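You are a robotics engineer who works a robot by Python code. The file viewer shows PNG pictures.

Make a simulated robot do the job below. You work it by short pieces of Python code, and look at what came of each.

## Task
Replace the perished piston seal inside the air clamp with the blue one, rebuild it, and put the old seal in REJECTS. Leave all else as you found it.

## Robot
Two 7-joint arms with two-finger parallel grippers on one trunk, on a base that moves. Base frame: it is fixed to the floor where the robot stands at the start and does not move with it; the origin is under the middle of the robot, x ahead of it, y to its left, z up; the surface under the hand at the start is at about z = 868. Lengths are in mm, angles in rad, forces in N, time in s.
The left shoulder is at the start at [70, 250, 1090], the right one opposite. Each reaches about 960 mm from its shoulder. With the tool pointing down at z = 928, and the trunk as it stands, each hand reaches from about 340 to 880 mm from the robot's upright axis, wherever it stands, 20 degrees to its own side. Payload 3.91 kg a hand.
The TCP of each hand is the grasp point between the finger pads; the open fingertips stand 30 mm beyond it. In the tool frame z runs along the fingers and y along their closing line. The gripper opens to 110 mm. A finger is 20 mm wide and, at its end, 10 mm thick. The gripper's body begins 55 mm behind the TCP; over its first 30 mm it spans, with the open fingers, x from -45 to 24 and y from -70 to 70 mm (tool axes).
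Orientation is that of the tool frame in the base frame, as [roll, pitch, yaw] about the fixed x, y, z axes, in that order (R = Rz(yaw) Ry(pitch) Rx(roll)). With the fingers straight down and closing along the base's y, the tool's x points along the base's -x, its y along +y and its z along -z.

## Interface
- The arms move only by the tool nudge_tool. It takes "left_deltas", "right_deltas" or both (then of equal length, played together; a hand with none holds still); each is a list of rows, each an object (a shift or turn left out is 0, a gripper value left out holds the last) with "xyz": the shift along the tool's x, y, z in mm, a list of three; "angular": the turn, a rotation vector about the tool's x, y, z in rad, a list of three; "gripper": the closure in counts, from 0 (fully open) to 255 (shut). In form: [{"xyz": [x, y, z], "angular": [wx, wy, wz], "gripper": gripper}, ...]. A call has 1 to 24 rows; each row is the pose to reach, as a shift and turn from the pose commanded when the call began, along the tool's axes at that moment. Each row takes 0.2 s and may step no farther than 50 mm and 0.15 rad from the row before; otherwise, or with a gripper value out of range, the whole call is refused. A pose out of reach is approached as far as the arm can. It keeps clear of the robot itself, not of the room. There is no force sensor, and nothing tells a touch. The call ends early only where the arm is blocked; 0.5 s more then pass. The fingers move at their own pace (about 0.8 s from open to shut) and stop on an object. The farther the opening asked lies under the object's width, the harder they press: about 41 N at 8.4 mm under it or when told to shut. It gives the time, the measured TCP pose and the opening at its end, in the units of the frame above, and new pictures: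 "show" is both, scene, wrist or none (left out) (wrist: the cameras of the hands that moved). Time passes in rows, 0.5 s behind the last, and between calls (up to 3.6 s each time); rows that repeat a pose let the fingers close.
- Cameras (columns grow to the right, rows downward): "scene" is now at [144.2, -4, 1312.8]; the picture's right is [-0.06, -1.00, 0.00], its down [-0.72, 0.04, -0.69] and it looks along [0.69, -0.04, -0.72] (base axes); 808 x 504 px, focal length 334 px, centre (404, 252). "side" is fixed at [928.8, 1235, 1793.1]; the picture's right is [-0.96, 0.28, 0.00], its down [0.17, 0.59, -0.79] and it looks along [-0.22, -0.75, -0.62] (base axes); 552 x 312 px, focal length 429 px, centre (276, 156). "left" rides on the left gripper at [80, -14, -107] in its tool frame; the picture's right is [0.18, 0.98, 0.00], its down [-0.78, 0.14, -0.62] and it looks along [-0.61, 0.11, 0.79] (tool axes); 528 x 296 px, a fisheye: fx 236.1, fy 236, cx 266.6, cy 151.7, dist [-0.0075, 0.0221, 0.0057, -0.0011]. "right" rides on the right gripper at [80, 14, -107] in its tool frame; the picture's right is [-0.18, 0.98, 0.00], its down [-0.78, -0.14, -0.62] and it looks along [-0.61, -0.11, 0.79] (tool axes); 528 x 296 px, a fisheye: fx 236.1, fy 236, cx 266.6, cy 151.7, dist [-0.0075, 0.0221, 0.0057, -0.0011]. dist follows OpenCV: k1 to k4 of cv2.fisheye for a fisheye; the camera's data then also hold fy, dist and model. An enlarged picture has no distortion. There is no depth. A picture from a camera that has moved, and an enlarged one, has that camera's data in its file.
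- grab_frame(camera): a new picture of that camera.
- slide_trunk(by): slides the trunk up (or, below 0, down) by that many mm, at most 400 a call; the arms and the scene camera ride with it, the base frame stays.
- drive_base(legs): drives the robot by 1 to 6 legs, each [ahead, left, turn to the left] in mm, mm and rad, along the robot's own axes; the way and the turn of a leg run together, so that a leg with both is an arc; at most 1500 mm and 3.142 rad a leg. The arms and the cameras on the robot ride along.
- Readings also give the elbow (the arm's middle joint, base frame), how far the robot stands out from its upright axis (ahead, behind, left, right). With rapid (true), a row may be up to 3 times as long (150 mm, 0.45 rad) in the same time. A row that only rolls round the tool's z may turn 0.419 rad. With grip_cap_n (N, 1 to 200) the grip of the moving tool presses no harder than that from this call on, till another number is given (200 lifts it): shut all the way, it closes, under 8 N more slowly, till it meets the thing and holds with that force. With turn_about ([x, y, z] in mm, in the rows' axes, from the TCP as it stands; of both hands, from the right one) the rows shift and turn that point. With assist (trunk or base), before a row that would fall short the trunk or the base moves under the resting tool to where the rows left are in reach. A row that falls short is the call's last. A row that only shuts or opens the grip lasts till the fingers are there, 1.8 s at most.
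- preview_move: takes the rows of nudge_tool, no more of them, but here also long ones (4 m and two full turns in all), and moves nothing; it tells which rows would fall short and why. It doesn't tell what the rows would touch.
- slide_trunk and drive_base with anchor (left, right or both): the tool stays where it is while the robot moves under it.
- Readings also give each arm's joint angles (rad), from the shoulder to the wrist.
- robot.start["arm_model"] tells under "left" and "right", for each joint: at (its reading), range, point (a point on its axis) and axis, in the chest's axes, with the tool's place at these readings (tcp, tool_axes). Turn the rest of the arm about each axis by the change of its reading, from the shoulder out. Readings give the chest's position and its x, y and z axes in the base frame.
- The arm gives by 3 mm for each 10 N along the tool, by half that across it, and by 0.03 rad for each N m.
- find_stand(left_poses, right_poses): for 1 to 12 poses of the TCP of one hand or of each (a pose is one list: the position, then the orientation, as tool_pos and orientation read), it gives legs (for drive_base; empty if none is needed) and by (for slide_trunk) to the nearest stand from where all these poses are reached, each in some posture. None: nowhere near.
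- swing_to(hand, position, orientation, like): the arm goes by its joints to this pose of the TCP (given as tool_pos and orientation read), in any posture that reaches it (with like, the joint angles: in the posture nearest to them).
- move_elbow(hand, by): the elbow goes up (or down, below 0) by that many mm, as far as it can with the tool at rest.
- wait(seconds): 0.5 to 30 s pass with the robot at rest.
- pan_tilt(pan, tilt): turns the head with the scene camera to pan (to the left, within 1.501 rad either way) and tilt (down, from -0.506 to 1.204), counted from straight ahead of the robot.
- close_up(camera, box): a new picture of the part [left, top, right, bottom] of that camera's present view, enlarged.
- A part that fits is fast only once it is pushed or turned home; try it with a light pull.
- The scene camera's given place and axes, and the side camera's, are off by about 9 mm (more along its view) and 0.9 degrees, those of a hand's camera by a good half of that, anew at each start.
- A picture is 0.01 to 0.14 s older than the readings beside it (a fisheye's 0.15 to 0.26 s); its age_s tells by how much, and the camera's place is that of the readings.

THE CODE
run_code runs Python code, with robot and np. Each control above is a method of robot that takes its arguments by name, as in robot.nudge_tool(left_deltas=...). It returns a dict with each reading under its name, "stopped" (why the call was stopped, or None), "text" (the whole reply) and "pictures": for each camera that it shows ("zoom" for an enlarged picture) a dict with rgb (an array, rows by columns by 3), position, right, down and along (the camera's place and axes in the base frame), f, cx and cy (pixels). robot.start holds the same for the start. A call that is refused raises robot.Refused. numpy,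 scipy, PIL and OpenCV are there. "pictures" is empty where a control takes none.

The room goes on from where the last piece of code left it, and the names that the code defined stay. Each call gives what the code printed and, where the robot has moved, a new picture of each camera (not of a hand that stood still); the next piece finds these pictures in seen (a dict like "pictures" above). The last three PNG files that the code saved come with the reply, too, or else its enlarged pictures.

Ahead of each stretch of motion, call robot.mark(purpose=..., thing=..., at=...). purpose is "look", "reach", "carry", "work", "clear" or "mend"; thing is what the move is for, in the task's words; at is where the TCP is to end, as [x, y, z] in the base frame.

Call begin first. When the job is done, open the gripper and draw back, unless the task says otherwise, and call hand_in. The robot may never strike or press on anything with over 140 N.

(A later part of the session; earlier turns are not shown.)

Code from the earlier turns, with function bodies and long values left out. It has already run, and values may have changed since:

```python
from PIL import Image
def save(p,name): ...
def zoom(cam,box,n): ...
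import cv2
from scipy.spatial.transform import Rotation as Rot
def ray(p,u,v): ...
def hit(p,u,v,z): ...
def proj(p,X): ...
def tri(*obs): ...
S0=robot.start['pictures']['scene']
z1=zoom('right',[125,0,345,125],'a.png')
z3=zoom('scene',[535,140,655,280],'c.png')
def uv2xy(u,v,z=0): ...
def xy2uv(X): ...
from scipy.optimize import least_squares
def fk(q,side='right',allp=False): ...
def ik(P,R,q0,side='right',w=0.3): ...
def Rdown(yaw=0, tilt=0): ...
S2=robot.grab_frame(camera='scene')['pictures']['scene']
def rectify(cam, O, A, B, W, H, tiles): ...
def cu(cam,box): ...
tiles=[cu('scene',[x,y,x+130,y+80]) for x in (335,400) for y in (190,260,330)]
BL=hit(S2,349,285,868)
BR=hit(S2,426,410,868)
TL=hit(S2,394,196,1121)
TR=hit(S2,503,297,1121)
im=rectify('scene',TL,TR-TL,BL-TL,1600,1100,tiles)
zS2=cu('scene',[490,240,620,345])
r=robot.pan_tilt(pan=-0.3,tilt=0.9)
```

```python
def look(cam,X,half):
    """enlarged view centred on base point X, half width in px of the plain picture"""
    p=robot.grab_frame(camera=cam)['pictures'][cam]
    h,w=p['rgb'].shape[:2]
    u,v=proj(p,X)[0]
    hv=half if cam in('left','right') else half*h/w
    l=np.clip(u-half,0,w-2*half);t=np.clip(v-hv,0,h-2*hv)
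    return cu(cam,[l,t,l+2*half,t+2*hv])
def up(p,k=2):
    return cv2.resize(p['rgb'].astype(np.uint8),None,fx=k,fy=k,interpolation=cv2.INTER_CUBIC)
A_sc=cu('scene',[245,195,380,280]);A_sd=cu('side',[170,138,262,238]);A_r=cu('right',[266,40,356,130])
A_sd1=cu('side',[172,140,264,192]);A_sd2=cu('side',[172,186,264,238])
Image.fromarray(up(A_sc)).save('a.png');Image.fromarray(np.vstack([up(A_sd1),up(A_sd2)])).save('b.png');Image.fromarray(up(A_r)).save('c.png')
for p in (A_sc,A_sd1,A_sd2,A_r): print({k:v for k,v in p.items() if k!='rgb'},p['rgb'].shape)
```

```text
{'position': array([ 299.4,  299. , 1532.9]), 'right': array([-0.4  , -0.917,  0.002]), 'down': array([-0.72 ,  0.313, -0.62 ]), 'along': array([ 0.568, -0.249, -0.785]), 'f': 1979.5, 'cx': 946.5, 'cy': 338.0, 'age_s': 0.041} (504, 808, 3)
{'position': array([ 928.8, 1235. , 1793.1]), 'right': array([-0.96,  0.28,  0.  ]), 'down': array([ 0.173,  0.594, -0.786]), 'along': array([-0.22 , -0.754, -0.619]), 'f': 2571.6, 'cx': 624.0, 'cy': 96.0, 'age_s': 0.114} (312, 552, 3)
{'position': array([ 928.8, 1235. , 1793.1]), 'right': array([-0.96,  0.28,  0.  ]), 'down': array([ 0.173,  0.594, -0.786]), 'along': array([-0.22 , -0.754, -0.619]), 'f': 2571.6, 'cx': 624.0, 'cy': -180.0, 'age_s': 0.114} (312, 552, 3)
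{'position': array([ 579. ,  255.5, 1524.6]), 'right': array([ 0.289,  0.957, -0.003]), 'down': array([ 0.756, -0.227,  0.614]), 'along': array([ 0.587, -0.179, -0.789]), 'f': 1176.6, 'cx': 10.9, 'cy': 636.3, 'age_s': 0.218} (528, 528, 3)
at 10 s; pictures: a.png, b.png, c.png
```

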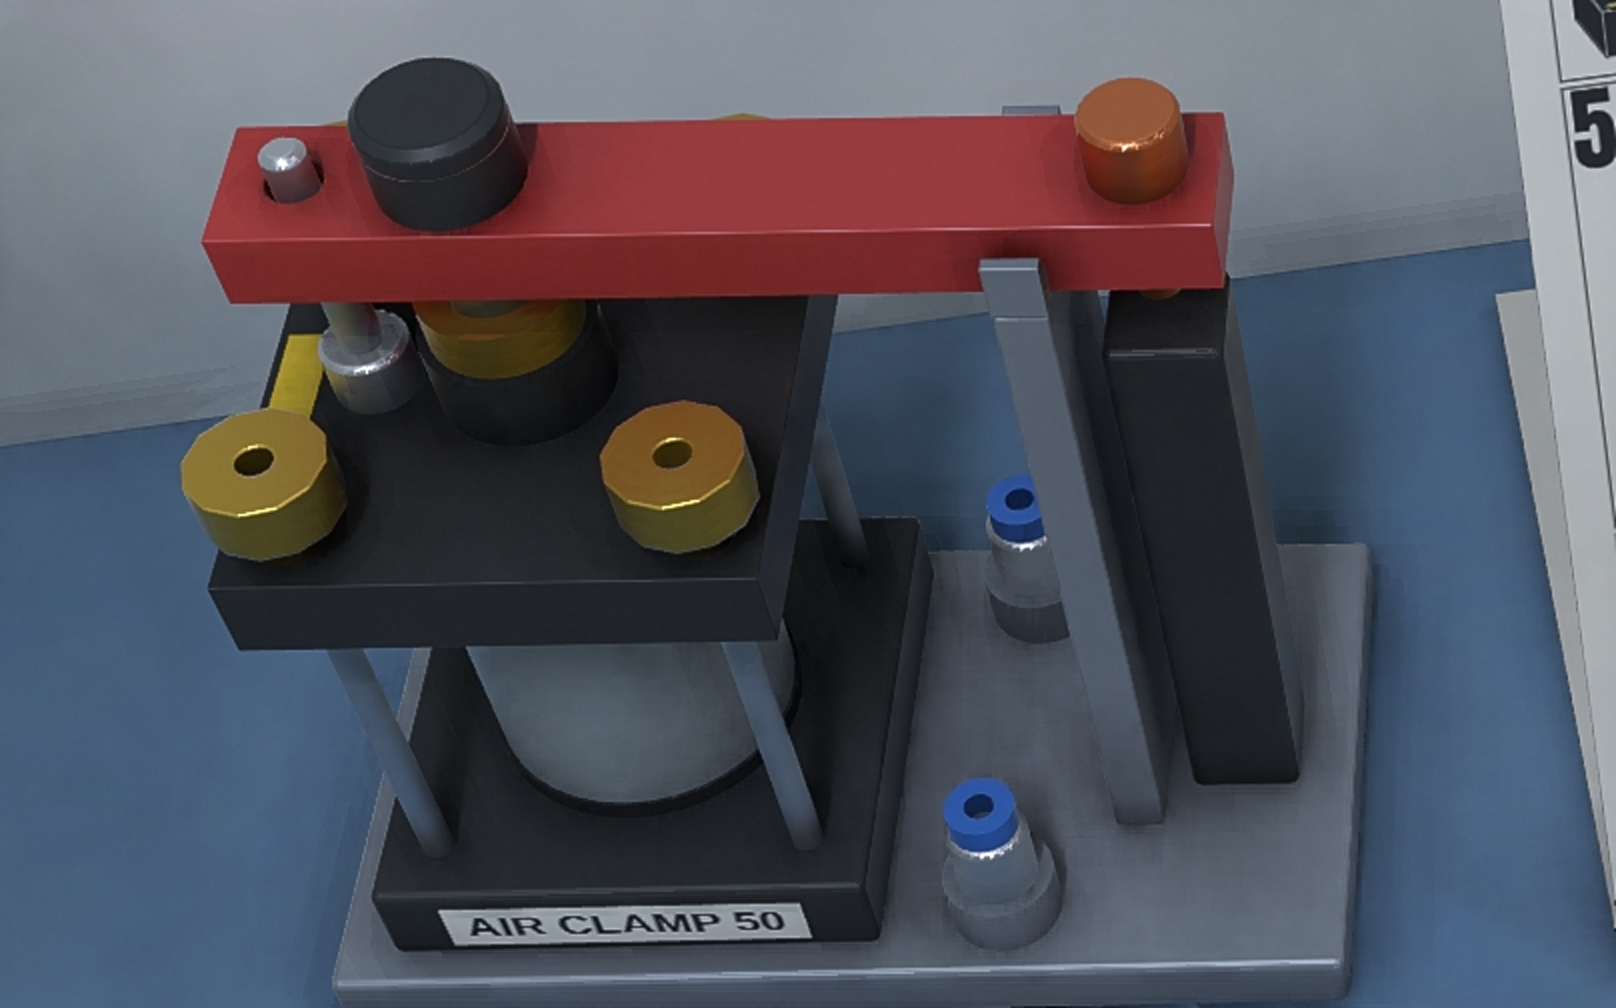

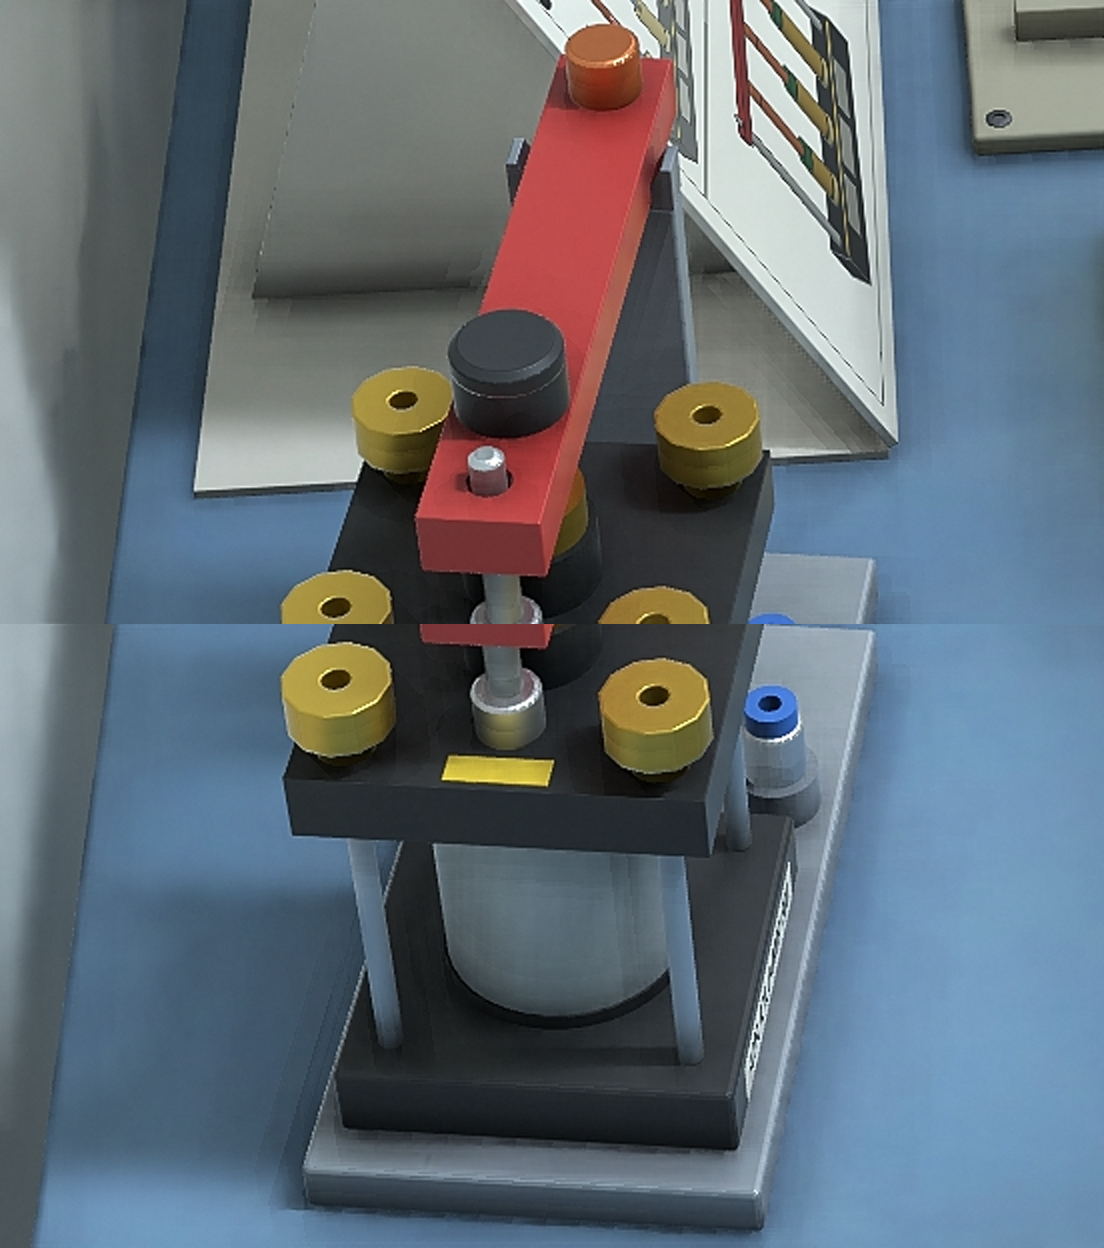

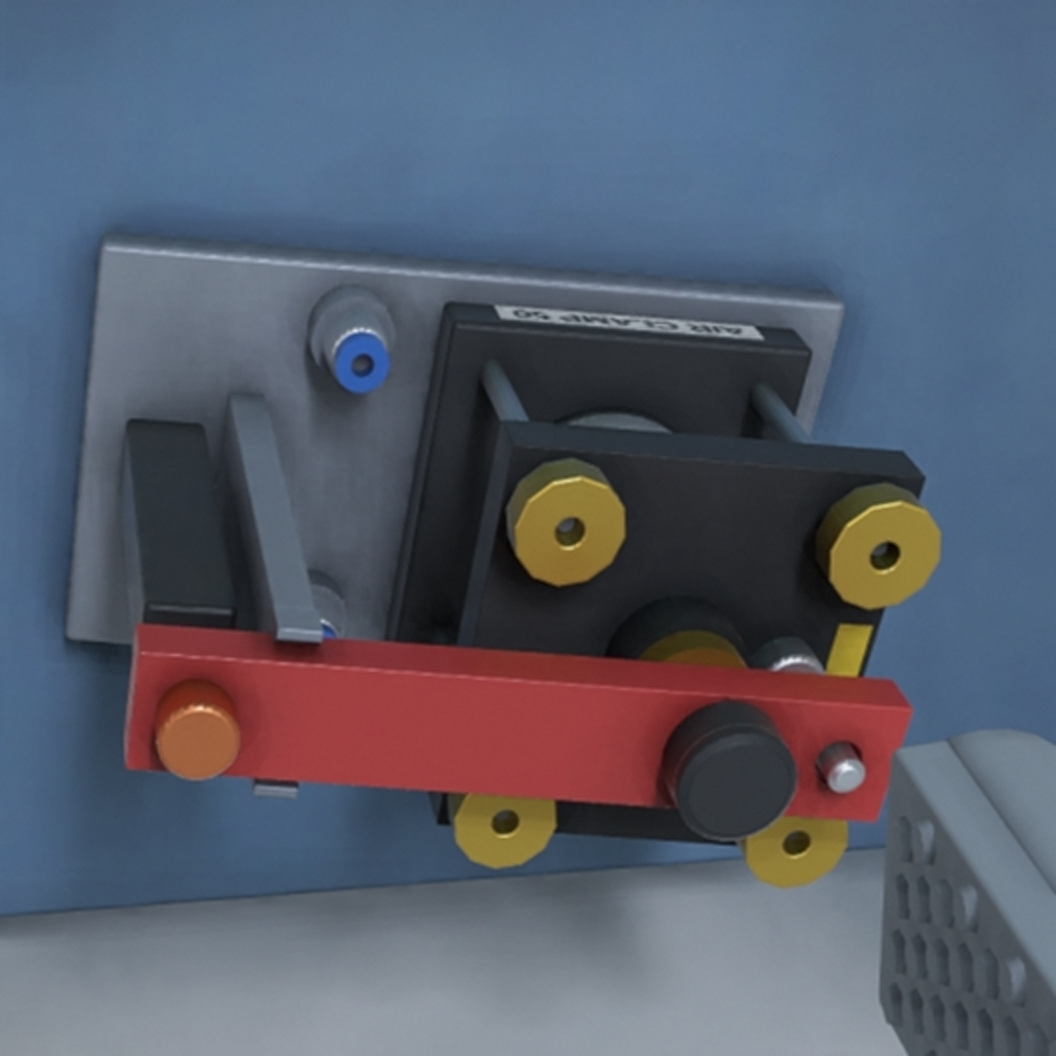

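```python
OBS=[]  # (camname, pic, pointname, u, v, sigma)
def addobs(cam,p,d,k=2,off=(0,0),sig=1.0):
    for n,(U,V) in d.items():
        OBS.append((cam,p,n,(U-off[0]+.5)/k-.5,(V-off[1]+.5)/k-.5,sig))
CAL={c:np.zeros(6) for c in('scene','side','left','right')}
def cor(p,cam,c=None):
    c=CAL[cam] if c is None else c
    Rm=np.stack([p['right'],p['down'],p['along']],1).astype(float)
    U_,_,Vt=np.linalg.svd(Rm);Rm=U_@Vt
    R2=Rm@Rot.from_rotvec(c[3:]/1000).as_matrix()
    q=dict(p);q['position']=np.array(p['position'])+Rm@c[:3];q['right'],q['down'],q['along']=R2.T
    return q
addobs('scene',A_sc,dict(nFL=(253,459),nFR=(672,453),cap=(428,104),op=(1128,111),gp=(282,151),lFL=(203,240),lBL=(237,128),lBR=(1224,113),lFR=(1214,225),tFL=(210,588),tFR=(757,578),tbFL=(239,649),tbFR=(778,639),fit=(979,806),bFL=(334,985),bFR=(1343,962),bBR=(1370,545),rFL=(438,848),rFR=(807,842)))
addobs('side',A_sd1,dict(nFR=(705,414),nBR=(402,400),cap=(506,343),op=(602,46),gp=(486,456),lFL=(545,525),lBL=(416,516),lFR=(672,61),lBR=(561,57),tFR=(770,451)))
addobs('side',A_sd2,dict(nFL=(654,695),nBL=(335,679),tFL=(706,801),tBL=(285,778),tbFL=(710,856),fit=(770,703),bFL=(762,1197),bFR=(876,630),rFL=(690,1057),rFR=(739,845)),off=(0,624))
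addobs('right',A_r,dict(nFR=(569,531),nFL=(885,554),nBR=(505,821),nBL=(797,842),cap=(735,785),op=(197,741),gp=(846,774),lFR=(135,655),lBR=(126,768),lFL=(911,708),lBL=(877,820),tFR=(514,447),tFL=(925,479),tbFR=(500,421),tbFL=(905,452),fit=(362,364),bFR=(103,247),bFL=(843,303),bBR=(66,638)))
# mat corner screws, from the start pictures and now
Z_a=cu('scene',[430,250,565,335]);Z_b=cu('scene',[530,240,665,350])
Z_c=cu('right',[75,0,215,80]);Z_d=cu('side',[245,90,337,156])
Image.fromarray(np.vstack([Z_a['rgb'],Z_b['rgb']])).save('a.png');Image.fromarray(up(Z_c)).save('b.png');Image.fromarray(up(Z_d)).save('c.png')
PTS={}
def ba(extra=None,verbose=True):
    names=sorted({o[2] for o in OBS if sum(1 for q in OBS if q[2]==o[2])>=2})
    cams=list(CAL)
    for n in names:
        if n not in PTS: PTS[n]=tri(*[(cor(o[1],o[0]),o[3],o[4]) for o in OBS if o[2]==n])[0]
    ob=[o for o in OBS if o[2] in names]
    groups={}
    for o in ob: groups.setdefault((o[0],id(o[1])),[]).append(o)
    x0=np.r_[np.concatenate([CAL[c] for c in cams]),np.concatenate([PTS[n] for n in names])]
    def f(x,det=False):
        C={c:x[6*i:6*i+6] for i,c in enumerate(cams)};P={n:x[24+3*i:27+3*i] for i,n in enumerate(names)}
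        res=[];D=[]
        for (c,_),g in groups.items():
            q=cor(g[0][1],c,C[c]);uv=proj(q,np.array([P[o[2]] for o in g]))
            e=uv-np.array([[o[3],o[4]] for o in g]);res.append((e/np.array([o[5] for o in g])[:,None]).ravel())
            if det: D.append((c,{o[2]:tuple(ee.round(1)) for o,ee in zip(g,e) if np.linalg.norm(ee)>2*o[5]},round(float(np.sqrt((e**2).mean())),2)))
        for c in cams:
            s=(6,10) if c in('scene','side') else (3.5,6)
            res.append(np.r_[C[c][:3]/s[0],C[c][3:]/s[1]])
        if extra: res.append(np.array(extra(P,C)))
        return D if det else np.concatenate(res)
    s=least_squares(f,x0,loss='soft_l1',f_scale=2)
    for i,c in enumerate(cams): CAL[c]=s.x[6*i:6*i+6].copy()
    for i,n in enumerate(names): PTS[n]=s.x[24+3*i:27+3*i].copy()
    if verbose:
        for d in f(s.x,True): print(d)
        for c in cams: print(c,CAL[c])
def ex1(P,C):
    r=[]
    for grp in (['nFL','nFR','nBL','nBR'],['lFL','lFR','lBL','lBR'],['bFL','bFR','bBR']):
        z=np.array([P[n][2] for n in grp]);r+=list((z-z.mean())/0.3)
    return r
ba(ex1)
for n in PTS: print(n,PTS[n].round(1),xy2uv(PTS[n]).round(1))
```

```text
('scene', {}, 0.38)
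('side', {'lFL': (np.float64(-2.0), np.float64(-0.6))}, 0.66)
('side', {}, 0.59)
('right', {}, 0.54)
scene [ -1.539   2.787   1.062  -7.769   0.556 -14.66 ]
side [-1.893  4.04   2.194  5.512 -2.195  7.214]
left [-0.  0.  0.  0.  0.  0.]
right [-0.82   1.298 -2.044 -0.062 -1.292 -1.14 ]
bBR [845.6 184.5 869.2] [789.3 355.2 869.2]
bFL [815.3 410.1 869.1] [713.1 569.7 869.1]
bFR [744.3 223.8 869.2] [682.  372.7 869.2]
cap [ 844.6  334.7 1055.7] [ 757.3  502.  1055.7]
fit [782.6 281.8 904.3] [707.5 437.3 904.3]
gp [ 854.4  360.4 1045.7] [ 761.6  529.1 1045.7]
lBL [ 872.   367.7 1038.1] [ 777.3  539.8 1038.1]
lBR [ 810.5  206.9 1037.9] [ 750.3  369.8 1037.9]
lFL [ 846.1  377.3 1038. ] [ 749.9  543.9 1038. ]
lFR [ 784.8  216.3 1037.8] [ 723.3  373.8 1037.8]
nBL [ 891.8  356.  1006.5] [ 799.   532.4 1006.5]
nBR [ 865.8  288.5 1006.5] [ 787.6  461.1 1006.5]
nFL [ 824.2  382.  1006.6] [ 727.5  543.9 1006.6]
nFR [ 798.4  314.5 1006.5] [ 716.2  472.6 1006.5]
op [ 802.4  224.7 1051.8] [ 738.7  385.5 1051.8]
rFL [824.6 382.2 890.1] [727.9 544.2 890.1]
rFR [798.5 314.9 889.7] [716.3 473.  889.7]
tFL [817.5 396.9 986. ] [717.9 557.2 986. ]
tFR [783.3 307.7 985.8] [702.9 462.8 985.8]
tbFL [817.5 397.3 968.9] [717.8 557.5 968.9]
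tbFR [783.7 307.5 967.8] [703.3 462.7 967.8]
at 10 s; pictures: a.png, b.png, c.png
```

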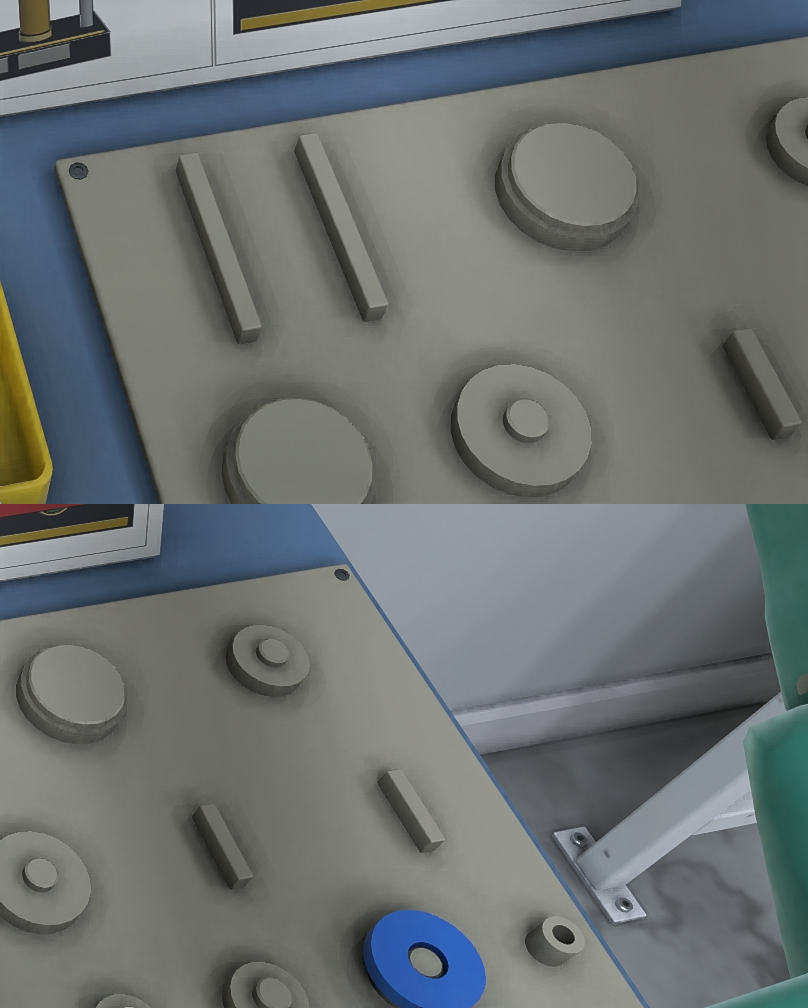

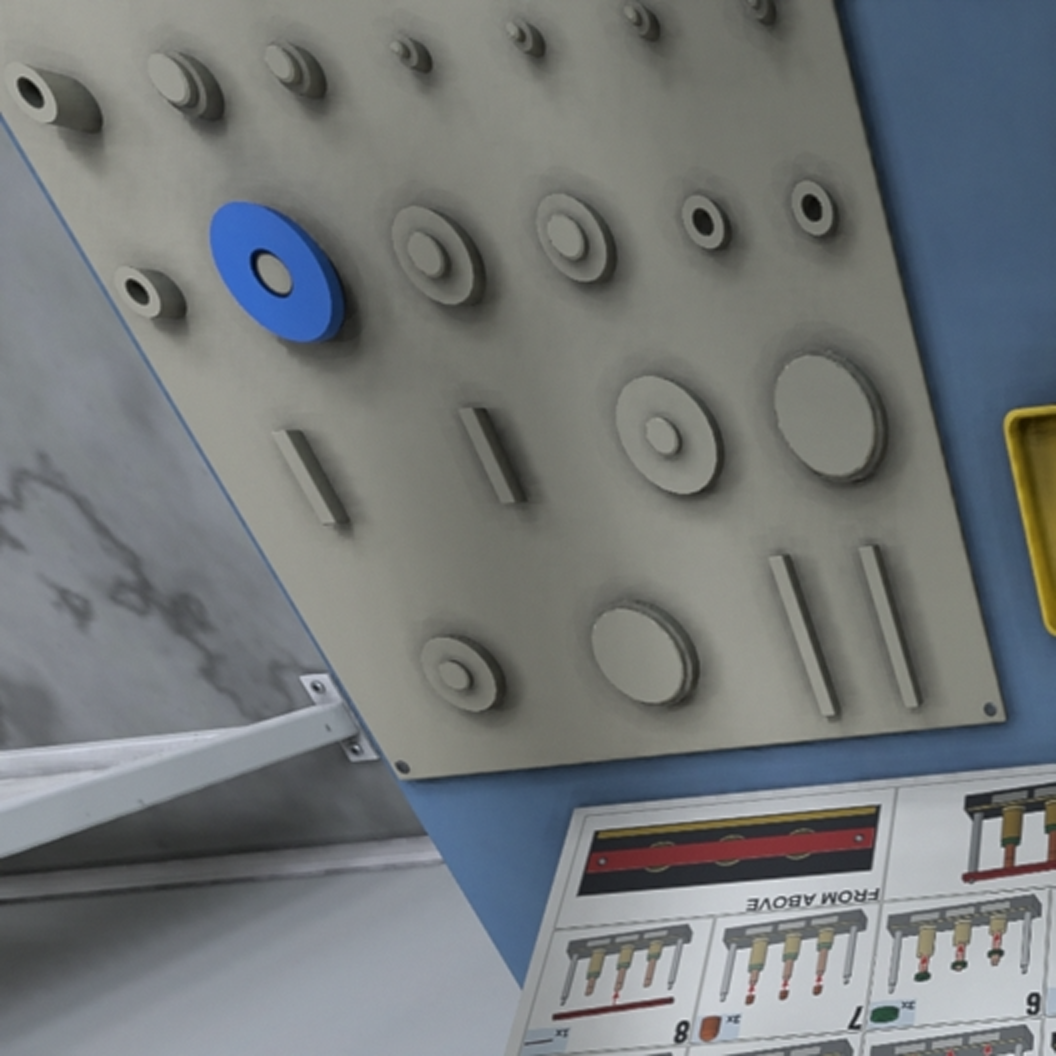

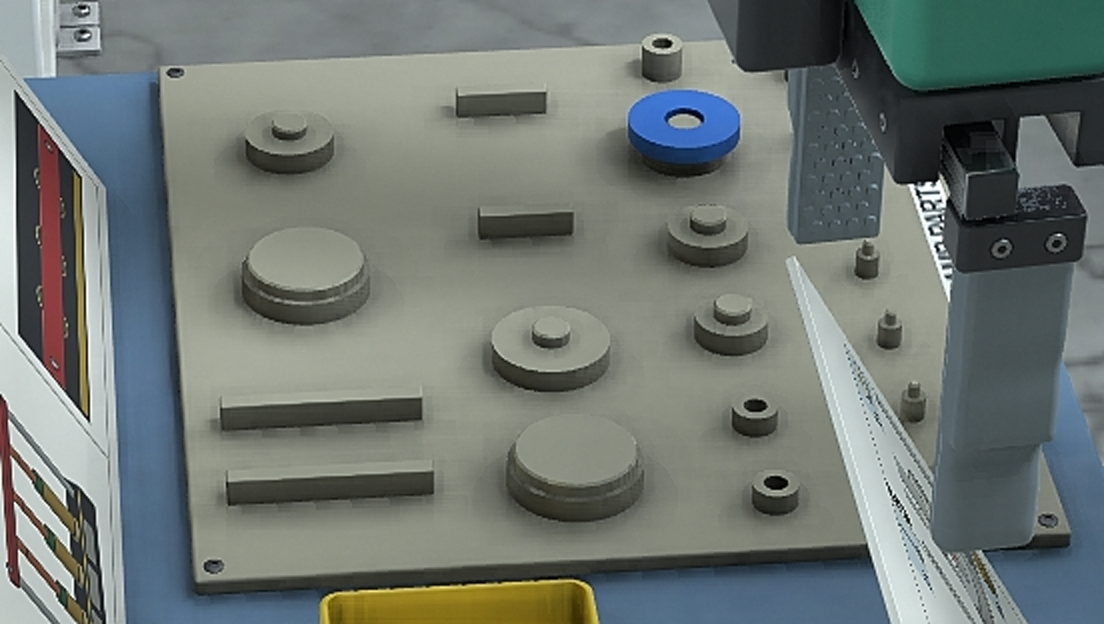

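```python
addobs('right',z1,dict(sBL=(462,400),sBR=(124,393),hPist=(176,357),hBlue=(150,145),hW=(247,147),hO=(336,150),hS1=(418,153),hS2=(484,155),hGP=(58,142),hOP=(29,20),hG=(348,257)),k=1)
addobs('scene',z3,dict(nFR=(326,170),op=(526,151),fit=(311,352),lFR=(513,193),lBR=(560,182),lFL=(280,63)),k=1,sig=2)
addobs('scene',zS2,dict(nFR=(353,147),cap=(388,19),op=(555,167),fit=(340,333),lFR=(545,211),lBR=(590,199),bFR=(380,478),bBR=(548,423),tFR=(333,204)),k=1,sig=1.5)
addobs('scene',Z_a,dict(sBL=(78,171),hG=(527,415),hD1=(574,174)),k=1)
addobs('scene',Z_b,dict(sBR=(342,574),hPist=(274,650),hG=(41,872),hBlue=(426,961),hGP=(562,934),hD1=(74,684)),k=1,off=(0,504))
addobs('right',Z_c,dict(sBL=(990,709),sBR=(403,767),hPist=(451,675),hG=(660,434),hBlue=(274,273),hW=(425,254),hO=(564,236),hS1=(703,222),hS2=(811,207),hGP=(136,291),hOP=(30,92),hD1=(637,655),hD2=(825,414)))
addobs('side',Z_d,dict(sBL=(213,567),sBR=(175,73),sFL=(1047,521),hPist=(290,121),hG=(551,328),hBlue=(684,119),hW=(708,215),hO=(733,304),hS1=(755,406),hS2=(776,482),hGP=(662,43),hD1=(305,258),hD2=(576,448)))
addobs('scene',S0,dict(sBL=(368,217.5),sBR=(555.5,238),sFL=(315,367.5),hBlue=(519.5,325.5),hG=(422.5,275),hS1=(382,310),hS2=(349.5,305.5)),k=1,sig=0.8)
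def ex1(P,C):
    r=[]
    for grp in (['nFL','nFR','nBL','nBR'],['lFL','lFR','lBL','lBR'],['bFL','bFR','bBR'],['sBL','sBR','sFL']):
        z=np.array([P[n][2] for n in grp]);r+=list((z-z.mean())/0.3)
    return r
ba(ex1)
for n in PTS: print(n,PTS[n].round(1),xy2uv(PTS[n]).round(1))
```

```text
('scene', {}, 0.47)
('side', {}, 0.65)
('side', {}, 0.57)
('right', {'lFR': (np.float64(1.8), np.float64(-1.2))}, 0.64)
('right', {'sBL': (np.float64(-2.0), np.float64(-0.6))}, 0.64)
('scene', {'lFR': (np.float64(5.3), np.float64(-3.1))}, 2.23)
('scene', {'lFR': (np.float64(-2.0), np.float64(3.7)), 'tFR': (np.float64(3.6), np.float64(-7.2))}, 2.31)
('scene', {}, 0.81)
('scene', {'hD1': (np.float64(2.3), np.float64(0.0))}, 0.73)
('right', {}, 0.44)
('side', {}, 0.38)
('scene', {}, 0.52)
scene [ -1.104   5.512  -1.307  -8.382   2.096 -11.773]
side [-2.131  1.109  4.813  4.641  1.771  8.656]
left [ 0. -0.  0.  0. -0.  0.]
right [-4.776 -2.556 -4.923 -0.725  2.095  1.839]
bBR [840.2 184.7 871. ] [784.  354.3 871. ]
bFL [810.6 409.9 871. ] [708.4 568.4 871. ]
bFR [739.  224.3 871.1] [676.8 372.  871.1]
cap [ 839.6  334.3 1057. ] [ 752.5  500.5 1057. ]
fit [777.5 281.7 905.9] [702.6 436.2 905.9]
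gp [ 849.4  359.9 1047. ] [ 756.8  527.5 1047. ]
lBL [ 867.   367.1 1039.5] [ 772.5  538.2 1039.5]
lBR [ 805.2  206.8 1039.3] [ 745.1  368.6 1039.3]
lFL [ 841.1  376.8 1039.4] [ 745.1  542.4 1039.4]
lFR [ 779.6  216.4 1039.3] [ 718.1  372.7 1039.3]
nBL [ 886.7  355.5 1008. ] [ 794.2  530.9 1008. ]
nBR [ 860.6  288.1 1008. ] [ 782.5  459.6 1008. ]
nFL [ 819.3  381.5 1008.1] [ 722.9  542.5 1008.1]
nFR [ 793.4  314.2 1008. ] [ 711.4  471.2 1008. ]
op [ 797.2  224.5 1053. ] [ 733.6  384.3 1053. ]
rFL [819.7 381.8 891.9] [723.2 542.9 891.9]
rFR [793.5 314.8 891.5] [711.3 471.8 891.5]
tFL [812.7 396.5 987.6] [713.3 555.8 987.6]
tFR [778.3 307.5 987. ] [698.  461.6 987. ]
tbFL [812.7 396.8 970.5] [713.2 556.1 970.5]
tbFR [778.7 307.3 969.4] [698.4 461.5 969.4]
hBlue [ 388.6 -188.3  882.8] [ 419.1 -104.   882.8]
hD1 [ 573.  -132.8  881.3] [588.  -11.6 881.3]
hD2 [509.4  28.6 882.3] [492.5 133.2 882.3]
hG [492.6 -54.9 881.6] [493.3  48.  881.6]
hGP [ 374.5 -256.1  881.6] [ 419.3 -173.3  881.6]
hO [417.1 -49.8 881.3] [418.4  37.4 881.3]
hOP [ 313.7 -235.7  885.2] [ 355.6 -165.8  885.2]
hPist [ 550.6 -240.   881.6] [ 588.3 -121.2  881.6]
hS1 [430.2  12.2 874.9] [418.5 100.7 874.9]
hS2 [440.5  62.7 875.3] [418.1 152.4 875.3]
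hW [ 403.3 -116.3  881. ] [418.7 -30.5 881. ]
sBL [657.5  40.2 866.3] [635.1 175.1 866.3]
sBR [ 582.9 -321.1  866.3] [ 636.6 -193.8  866.3]
sFL [345.6 105.  866.2] [316.5 174.1 866.2]
at 10 s; pictures: none, as the robot has not moved
```

```python
F_a=cu('right',[135,115,225,205]);F_b=cu('right',[335,90,425,180])
Image.fromarray(np.hstack([up(F_a),up(F_b)])).save('a.png')
rd=robot.grab_frame(camera='right');print(rd['text'])
Z_e=cu('side',[300,60,392,150]);Image.fromarray(up(Z_e)).save('b.png')
Z_f=cu('scene',[220,0,420,80]);Image.fromarray(up(Z_f)).save('c.png')
```

```text
taken
at 10 s; pictures: b.png, c.png
```

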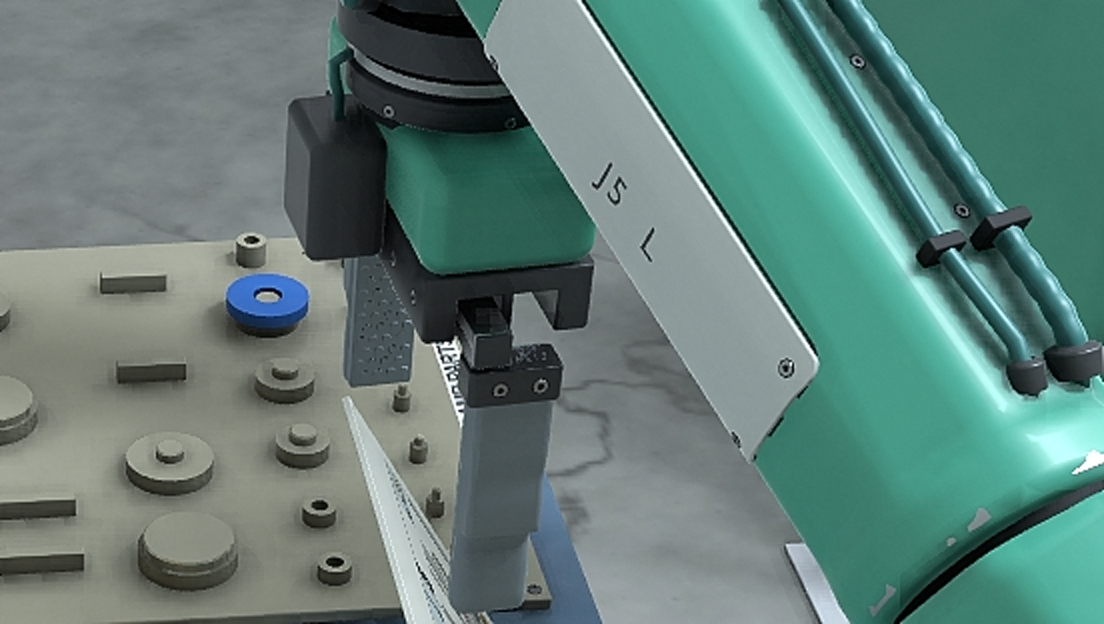

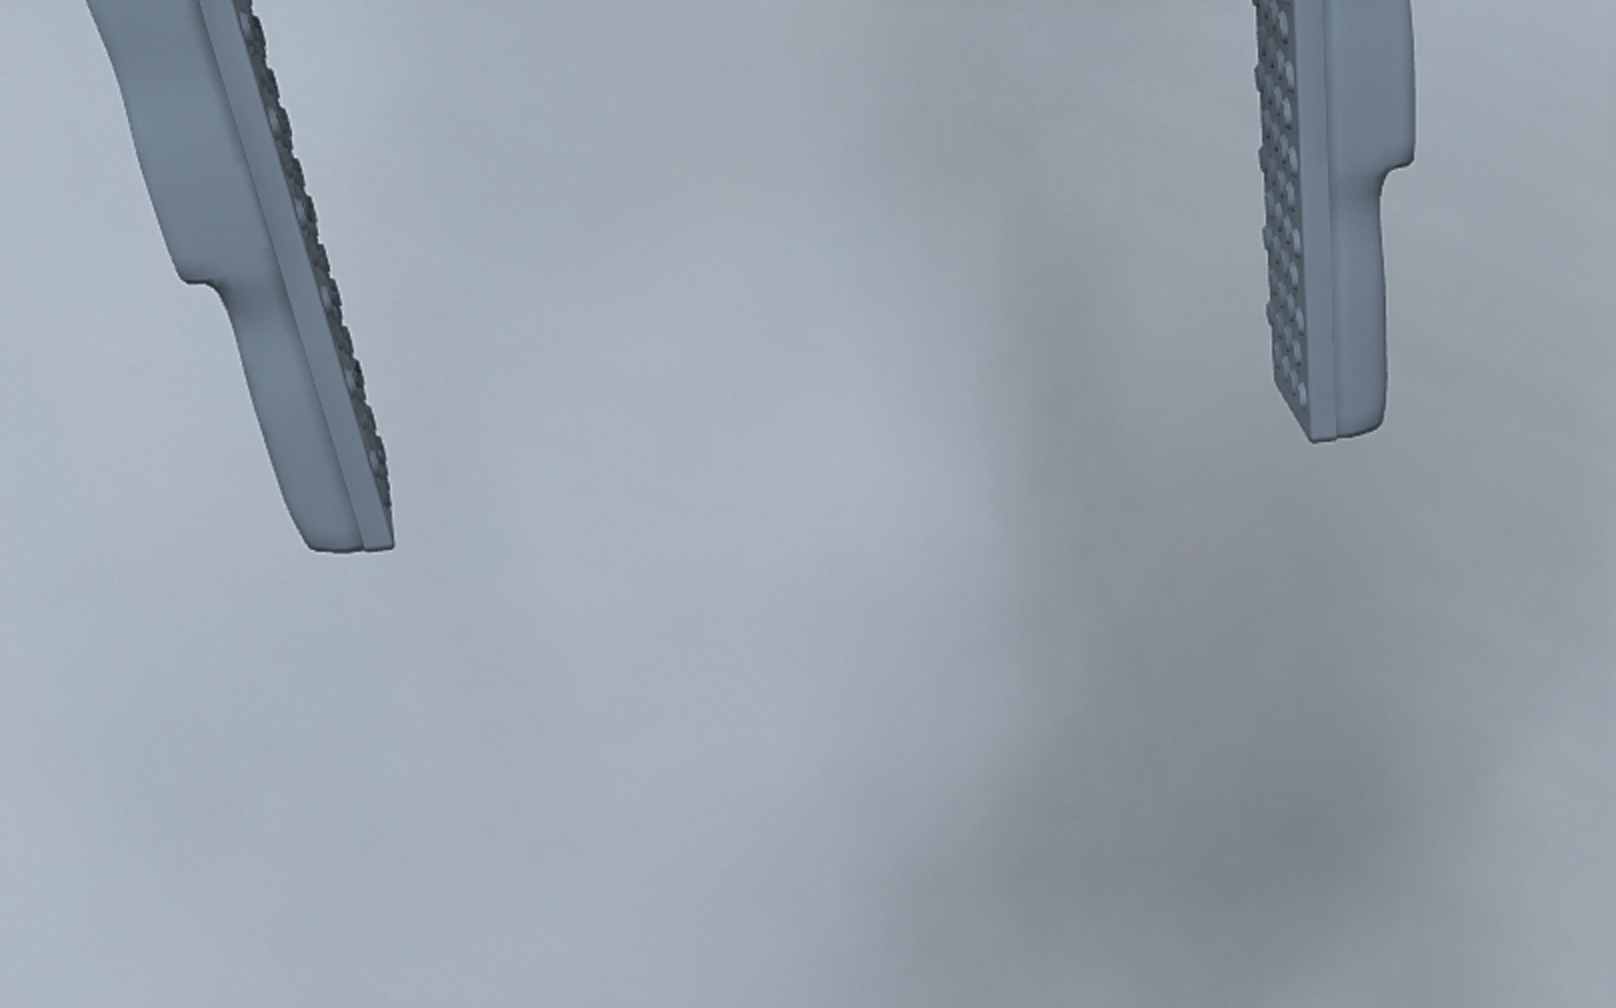

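```python
Image.fromarray(up(F_a)).save('f1.png');Image.fromarray(up(F_b)).save('f2.png')
print(r.keys())
RD=r
def pose(r,h='right'):
    return np.array(r[h+'_tool_pos'],float),Rot.from_euler('xyz',r[h+'_orientation']).as_matrix()
print(r['right_tool_pos'],r['right_orientation'])
P0,Rm0=pose(r)
for sx in(10,-10):
  for sy in (55,-55):
    X=P0+Rm0@np.array([sx,sy,30.])
    print(sx,sy,(proj(F_a,X)*2+.5).round(0),(proj(F_b,X)*2+.5).round(0),(proj(cor(Z_f,'scene'),X)*2+.5).round(0))
```

```text
dict_keys(['stopped', 'text', 'time_s', 'left_tool_pos', 'left_orientation', 'left_width', 'left_joint angles', 'left_elbow', 'right_tool_pos', 'right_orientation', 'right_width', 'right_joint angles', 'right_elbow', 'trunk travel left (down, up)', 'robot x, y, heading', 'stands out', 'chest position', 'chest axes', 'head pan, tilt', 'pictures'])
[657.9, 234.0, 1416.7] [-3.139, -0.003, 3.029]
10 55 [[2329. -128.]] [[153. 209.]] [[375. 534.]]
10 -55 [[692. 142.]] [[-1300.   448.]] [[1282.  428.]]
-10 55 [[2316.  140.]] [[141. 447.]] [[368. 464.]]
-10 -55 [[796. 372.]] [[-1208.   652.]] [[1245.  366.]]
at 10 s; pictures: f1.png, f2.png
```

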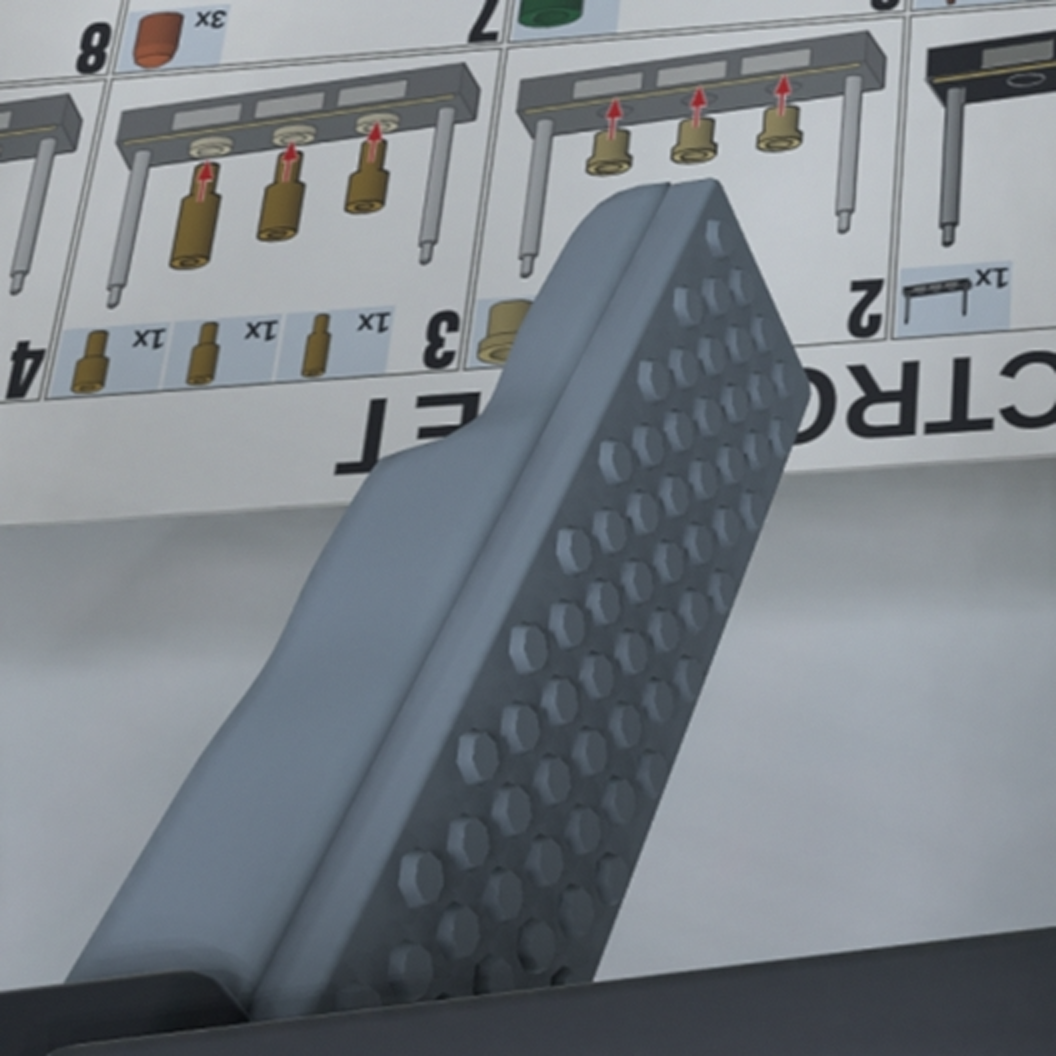

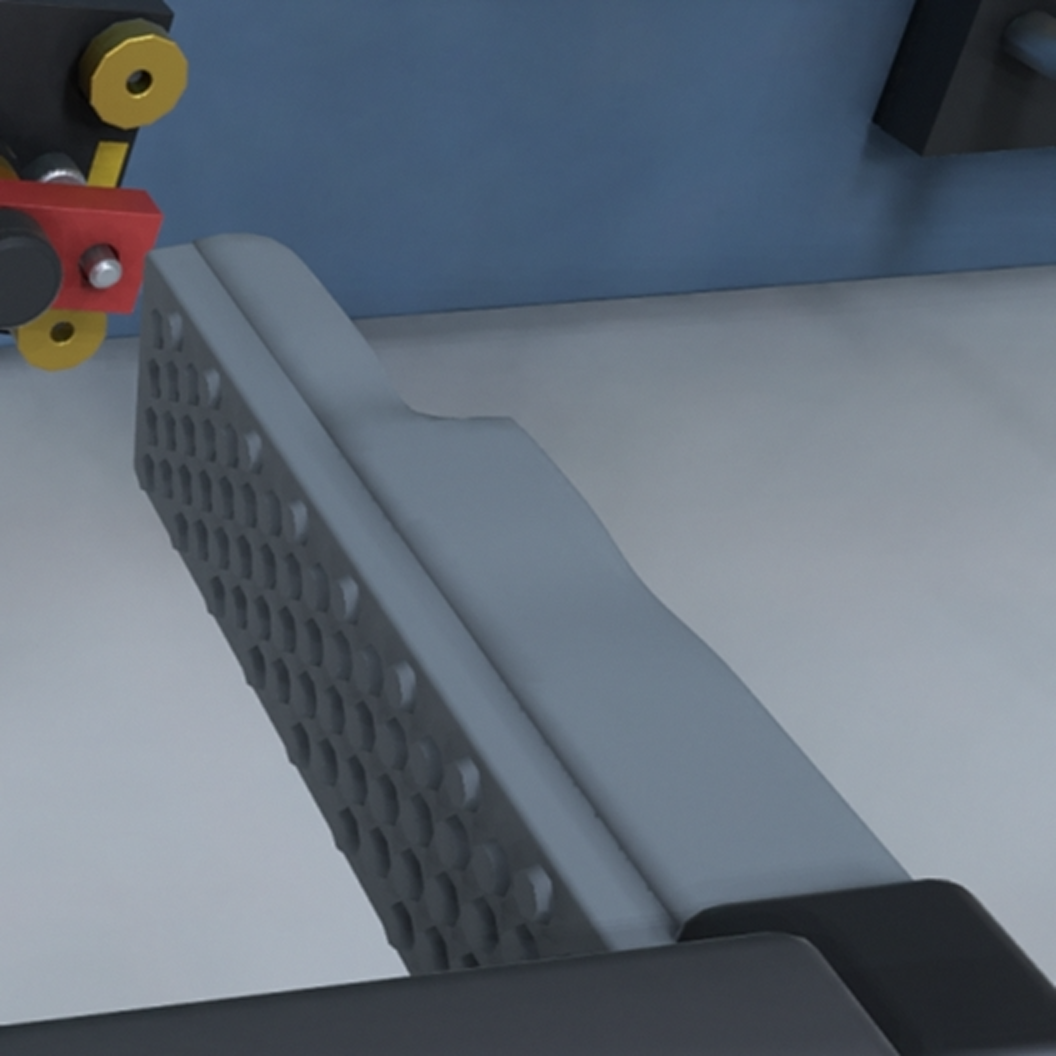

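```python
TOBS=[] # (cam,pic,P,R,width,sx,sy,u,v)
def addtool(cam,p,r,d,k=2):
    P,R=pose(r)
    for (sx,sy),(U,V) in d.items(): TOBS.append((cam,p,P,R,r['right_width'],sx,sy,(U+.5)/k-.5,(V+.5)/k-.5))
addtool('right',F_a,RD,{(1,-1):(716,178),(-1,-1):(811,390)})
addtool('right',F_b,RD,{(1,1):(146,252),(-1,1):(134,474)})
addtool('scene',Z_f,RD,{(1,1):(395,546),(1,-1):(1311,441),(-1,-1):(1275,381)})
PTS['fing']=np.array([10,0.3,30.])
def ba(extra=None,verbose=True,skip=()):
    cnt={}
    for o in OBS: cnt[o[2]]=cnt.get(o[2],0)+1
    names=sorted(n for n in cnt if cnt[n]>=2)
    cams=list(CAL)
    for n in names:
        if n not in PTS: PTS[n]=tri(*[(cor(o[1],o[0]),o[3],o[4]) for o in OBS if o[2]==n])[0]
    groups={}
    for o in OBS:
        if o[2] in names: groups.setdefault((o[0],id(o[1])),[]).append(o)
    G=list(groups.items());names=names+['fing'];n3=24+3*len(names)
    x0=np.r_[np.concatenate([CAL[c] for c in cams]),np.concatenate([PTS[n] for n in names]),np.zeros(6*len(G))]
    def f(x,det=False):
        C={c:x[6*i:6*i+6] for i,c in enumerate(cams)};P={n:x[24+3*i:27+3*i] for i,n in enumerate(names)}
        res=[];D=[]
        for j,((c,_),g) in enumerate(G):
            dn=x[n3+6*j:n3+6*j+6]   # noise of that picture's pose reading
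            q=cor(g[0][1],c,C[c]+dn);uv=proj(q,np.array([P[o[2]] for o in g]))
            e=uv-np.array([[o[3],o[4]] for o in g]);res.append((e/np.array([o[5] for o in g])[:,None]).ravel())
            res.append(dn/(np.array([.02]*3+[.02]*3) if c=='side' else np.array([.25]*3+[.8]*3)))
            if det: D.append((c,{o[2]:tuple(float(a) for a in ee.round(1)) for o,ee in zip(g,e) if np.linalg.norm(ee)>2*o[5]},round(float(np.sqrt((e**2).mean())),2),dn.round(2)))
        w,dy,zt=P['fing'];te=[]
        for c,p,P_,R_,wd,sx,sy,u,v in TOBS:
            e=proj(cor(p,c,C[c]),P_+R_@np.array([sx*w,sy*(wd/2+dy),zt]))[0]-[u,v];res.append(e/1.5);te.append(e.round(1))
        if det: D.append(te)
        res.append((P['fing']-[10,.3,30])/[.7,.7,.4])
        for c in cams:
            s=(6,10) if c in('scene','side') else (3.5,6)
            res.append(np.r_[C[c][:3]/s[0],C[c][3:]/s[1]])
        if extra: res.append(np.array(extra(P,C)))
        return D if det else np.concatenate(res)
    s=least_squares(f,x0,loss='soft_l1',f_scale=2,max_nfev=15)
    for i,c in enumerate(cams): CAL[c]=s.x[6*i:6*i+6].copy()
    for i,n in enumerate(names): PTS[n]=s.x[24+3*i:27+3*i].copy()
    if verbose:
        for d in f(s.x,True): print(d)
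        for c in cams: print(c,CAL[c])
ba(ex1)
for n in ['fing','cap','op','nFL','nFR','nBL','nBR','sBL','hBlue','bFL']: print(n,PTS[n].round(1))

# ---- motion helpers
CMD={'right':pose(RD,'right'),'left':pose(RD,'left')}
LOG=[]
def cnt_(w): return int(np.clip(round(255*(1-w/110.)),0,255))
def RT(yaw,tilt=0):
    """yaw: heading of the tool's -x (camera sits behind); tilt>0: fingers point forward, hand leans to the camera side"""
    return Rdown(yaw,tilt)
def send(poses,hand='right',grips=None,**kw):
    P0,R0=CMD[hand];rows=[]
    for i,(P,R) in enumerate(poses):
        row={'xyz':[float(a) for a in R0.T@(P-P0)],'angular':[float(a) for a in Rot.from_matrix(R0.T@R).as_rotvec()]}
        if grips is not None and grips[i] is not None: row['gripper']=int(grips[i])
        rows.append(row)
    global RD
    r=robot.nudge_tool(**{hand+'_deltas':rows},**kw);RD=r
    CMD[hand]=(np.array(poses[-1][0],float),poses[-1][1]);Pm,Rm=pose(r,hand)
    LOG.append((hand,CMD[hand],(Pm,Rm),r[hand+'_width'],r['time_s']))
    print('t %.1f rows %d meas'%(r['time_s'],len(rows)),Pm.round(1),'m-c',(Pm-CMD[hand][0]).round(1),'rot mrad',(Rot.from_matrix(Rm@CMD[hand][1].T).as_rotvec()*1000).round(0),'w',r[hand+'_width'],'q',np.round(r[hand+'_joint angles'],2),'STOP '+str(r['stopped']) if r['stopped'] else '')
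    if r['stopped'] or 'short' in r['text']: print(r['text'])
    return r
def plan(wps,hand='right',acc=700.,start=None):
    """wps: list of dict(P,R,v,b,w): b = blend radius at that point, v = speed on the way to it, w = opening from the way's start"""
    P,R=CMD[hand] if start is None else start
    K=[(P,R)]
    for w in wps:
        P=np.array(w.get('P',P),float);R=w.get('R',R);K.append((P,R))
    def itp(i,t):
        (Pa,Ra),(Pb,Rb)=K[i],K[i+1]
        return Pa+(Pb-Pa)*t,Ra@Rot.from_rotvec(Rot.from_matrix(Ra.T@Rb).as_rotvec()*t).as_matrix()
    def dist(A,B): return max(np.linalg.norm(A[0]-B[0]),335*Rot.from_matrix(A[1].T@B[1]).magnitude())
    def mix(A,B,t): return A[0]+(B[0]-A[0])*t,A[1]@Rot.from_rotvec(Rot.from_matrix(A[1].T@B[1]).as_rotvec()*t).as_matrix()
    L=[max(dist(K[i],K[i+1]),1e-6) for i in range(len(wps))]
    B=[0]+[min(wps[i].get('b',0),L[i]*(0.95 if i==0 else .5),L[i+1]*(0.95 if i==len(wps)-2 else .5)) for i in range(len(wps)-1)]+[0]
    S=[K[0]];V=[0];W=[None]
    for i,w in enumerate(wps):
        t0,t1=B[i]/L[i],1-B[i+1]/L[i];v=w.get('v',235)
        for t in np.linspace(t0,t1,max(2,int((t1-t0)*L[i]/2)+2))[1:]: S.append(itp(i,t));V.append(v);W.append(i)
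        if B[i+1]>0:
            A=itp(i,t1);C_=itp(i+1,B[i+1]/L[i+1]);v2=wps[i+1].get('v',235)
            for t in np.linspace(0,1,30)[1:]:
                S.append(mix(mix(A,K[i+1],t),mix(K[i+1],C_,t),t));V.append(v+(v2-v)*t);W.append(i if t<.5 else i+1)
    ds=np.array([dist(S[i],S[i+1]) for i in range(len(S)-1)]);V=np.array(V,float);V[-1]=0
    for i in range(1,len(V)): V[i]=min(V[i],np.sqrt(V[i-1]**2+2*acc*ds[i-1]))
    for i in range(len(V)-2,-1,-1): V[i]=min(V[i],np.sqrt(V[i+1]**2+2*acc*ds[i]))
    T=np.r_[0,np.cumsum(2*ds/np.maximum(V[1:]+V[:-1],5))]
    n=max(1,int(np.ceil(T[-1]/0.2)));out=[];gs=[]
    for t in np.linspace(0,T[-1],n+1)[1:]:
        j=int(np.clip(np.searchsorted(T,t),1,len(T)-1));out.append(mix(S[j-1],S[j],np.clip((t-T[j-1])/max(T[j]-T[j-1],1e-9),0,1)))
        g=None
        for w in wps[:W[j]+1]:
            if 'w' in w: g=cnt_(w['w'])
        gs.append(g)
    out[-1]=K[-1]
    return out,gs
def go(wps,hand='right',**kw):
    ps,gs=plan(wps,hand)
    if len(ps)>24: raise Exception('too long %d'%len(ps))
    return send(ps,hand,gs,**kw)
def grip(w,hand='right',**kw): return send([CMD[hand]],hand,[cnt_(w)],**kw)
def prev(wps,hand='right'):
    ps,gs=plan(wps,hand);P0,R0=CMD[hand]
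    rows=[{'xyz':[float(a) for a in R0.T@(P-P0)],'angular':[float(a) for a in Rot.from_matrix(R0.T@R).as_rotvec()]} for P,R in ps]
    if len(rows)>24: rows=[rows[int(i)] for i in np.linspace(0,len(rows)-1,24)]
    print(len(ps),robot.preview_move(**{hand+'_deltas':rows})['text'])
d=PTS['nFL']+PTS['nBL']-PTS['nFR']-PTS['nBR'];PSI=-np.arctan2(d[0],d[1]);print(PSI)
RC=RT(PSI-np.pi/2)
wp=[dict(P=[PTS['cap'][0],PTS['cap'][1],1125],R=RC,w=48)]
prev(wp)
```

```text
('scene', {}, 0.44, array([ 0.08,  0.08, -0.02, -0.61,  0.53, -0.4 ]))
('side', {}, 0.65, array([ 0., -0., -0.,  0., -0., -0.]))
('side', {}, 0.6, array([-0.,  0.,  0., -0., -0., -0.]))
('right', {}, 0.6, array([ 0.03, -0.01, -0.05,  0.29, -0.  ,  0.2 ]))
('right', {}, 0.49, array([-0.24,  0.07,  0.  , -0.21, -0.99, -0.63]))
('scene', {'lFR': (4.1, -2.1)}, 1.93, array([ 0.06, -0.04, -0.03,  0.28,  0.54, -0.04]))
('scene', {'lFR': (-1.8, 3.1), 'tFR': (4.1, -7.7)}, 2.37, array([-0.03, -0.  ,  0.05,  0.27, -0.31,  0.09]))
('scene', {}, 0.76, array([-0.03,  0.07, -0.02, -0.48, -0.29,  0.13]))
('scene', {}, 0.57, array([ 0.03,  0.03,  0.01, -0.23,  0.14,  0.17]))
('right', {}, 0.4, array([ 0.13, -0.  ,  0.04, -0.14,  0.74,  0.68]))
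('side', {}, 0.34, array([ 0., -0.,  0.,  0.,  0.,  0.]))
('scene', {}, 0.42, array([-0.07, -0.08,  0.02,  0.44, -0.42,  0.1 ]))
[array([0.1, 0.2]), array([0.2, 1. ]), array([-0.3, -0.4]), array([ 0.3, -1.2]), array([0.2, 0.3]), array([-0.1, -0.1]), array([-0.5, -0.7])]
scene [ -3.728   3.846  -2.367  -9.629   2.435 -13.721]
side [-0.013  2.542  2.998  5.436  0.535  7.436]
left [-0.  0. -0. -0.  0.  0.]
right [-0.405 -1.577 -5.11   0.62  -0.782 -1.621]
fing [ 9.7  0.8 30.1]
cap [ 839.4  336.6 1057.8]
op [ 797.3  226.8 1054. ]
nFL [ 819.1  383.6 1008.8]
nFR [ 793.3  316.3 1008.8]
nBL [ 886.4  357.7 1008.8]
nBR [ 860.5  290.4 1008.7]
sBL [657.9  42.7 867.8]
hBlue [ 389.4 -186.6  884.7]
bFL [810.2 411.7 871.5]
-0.36697224787900745
15 every row is in reach
at 10 s; pictures: scene, side
```

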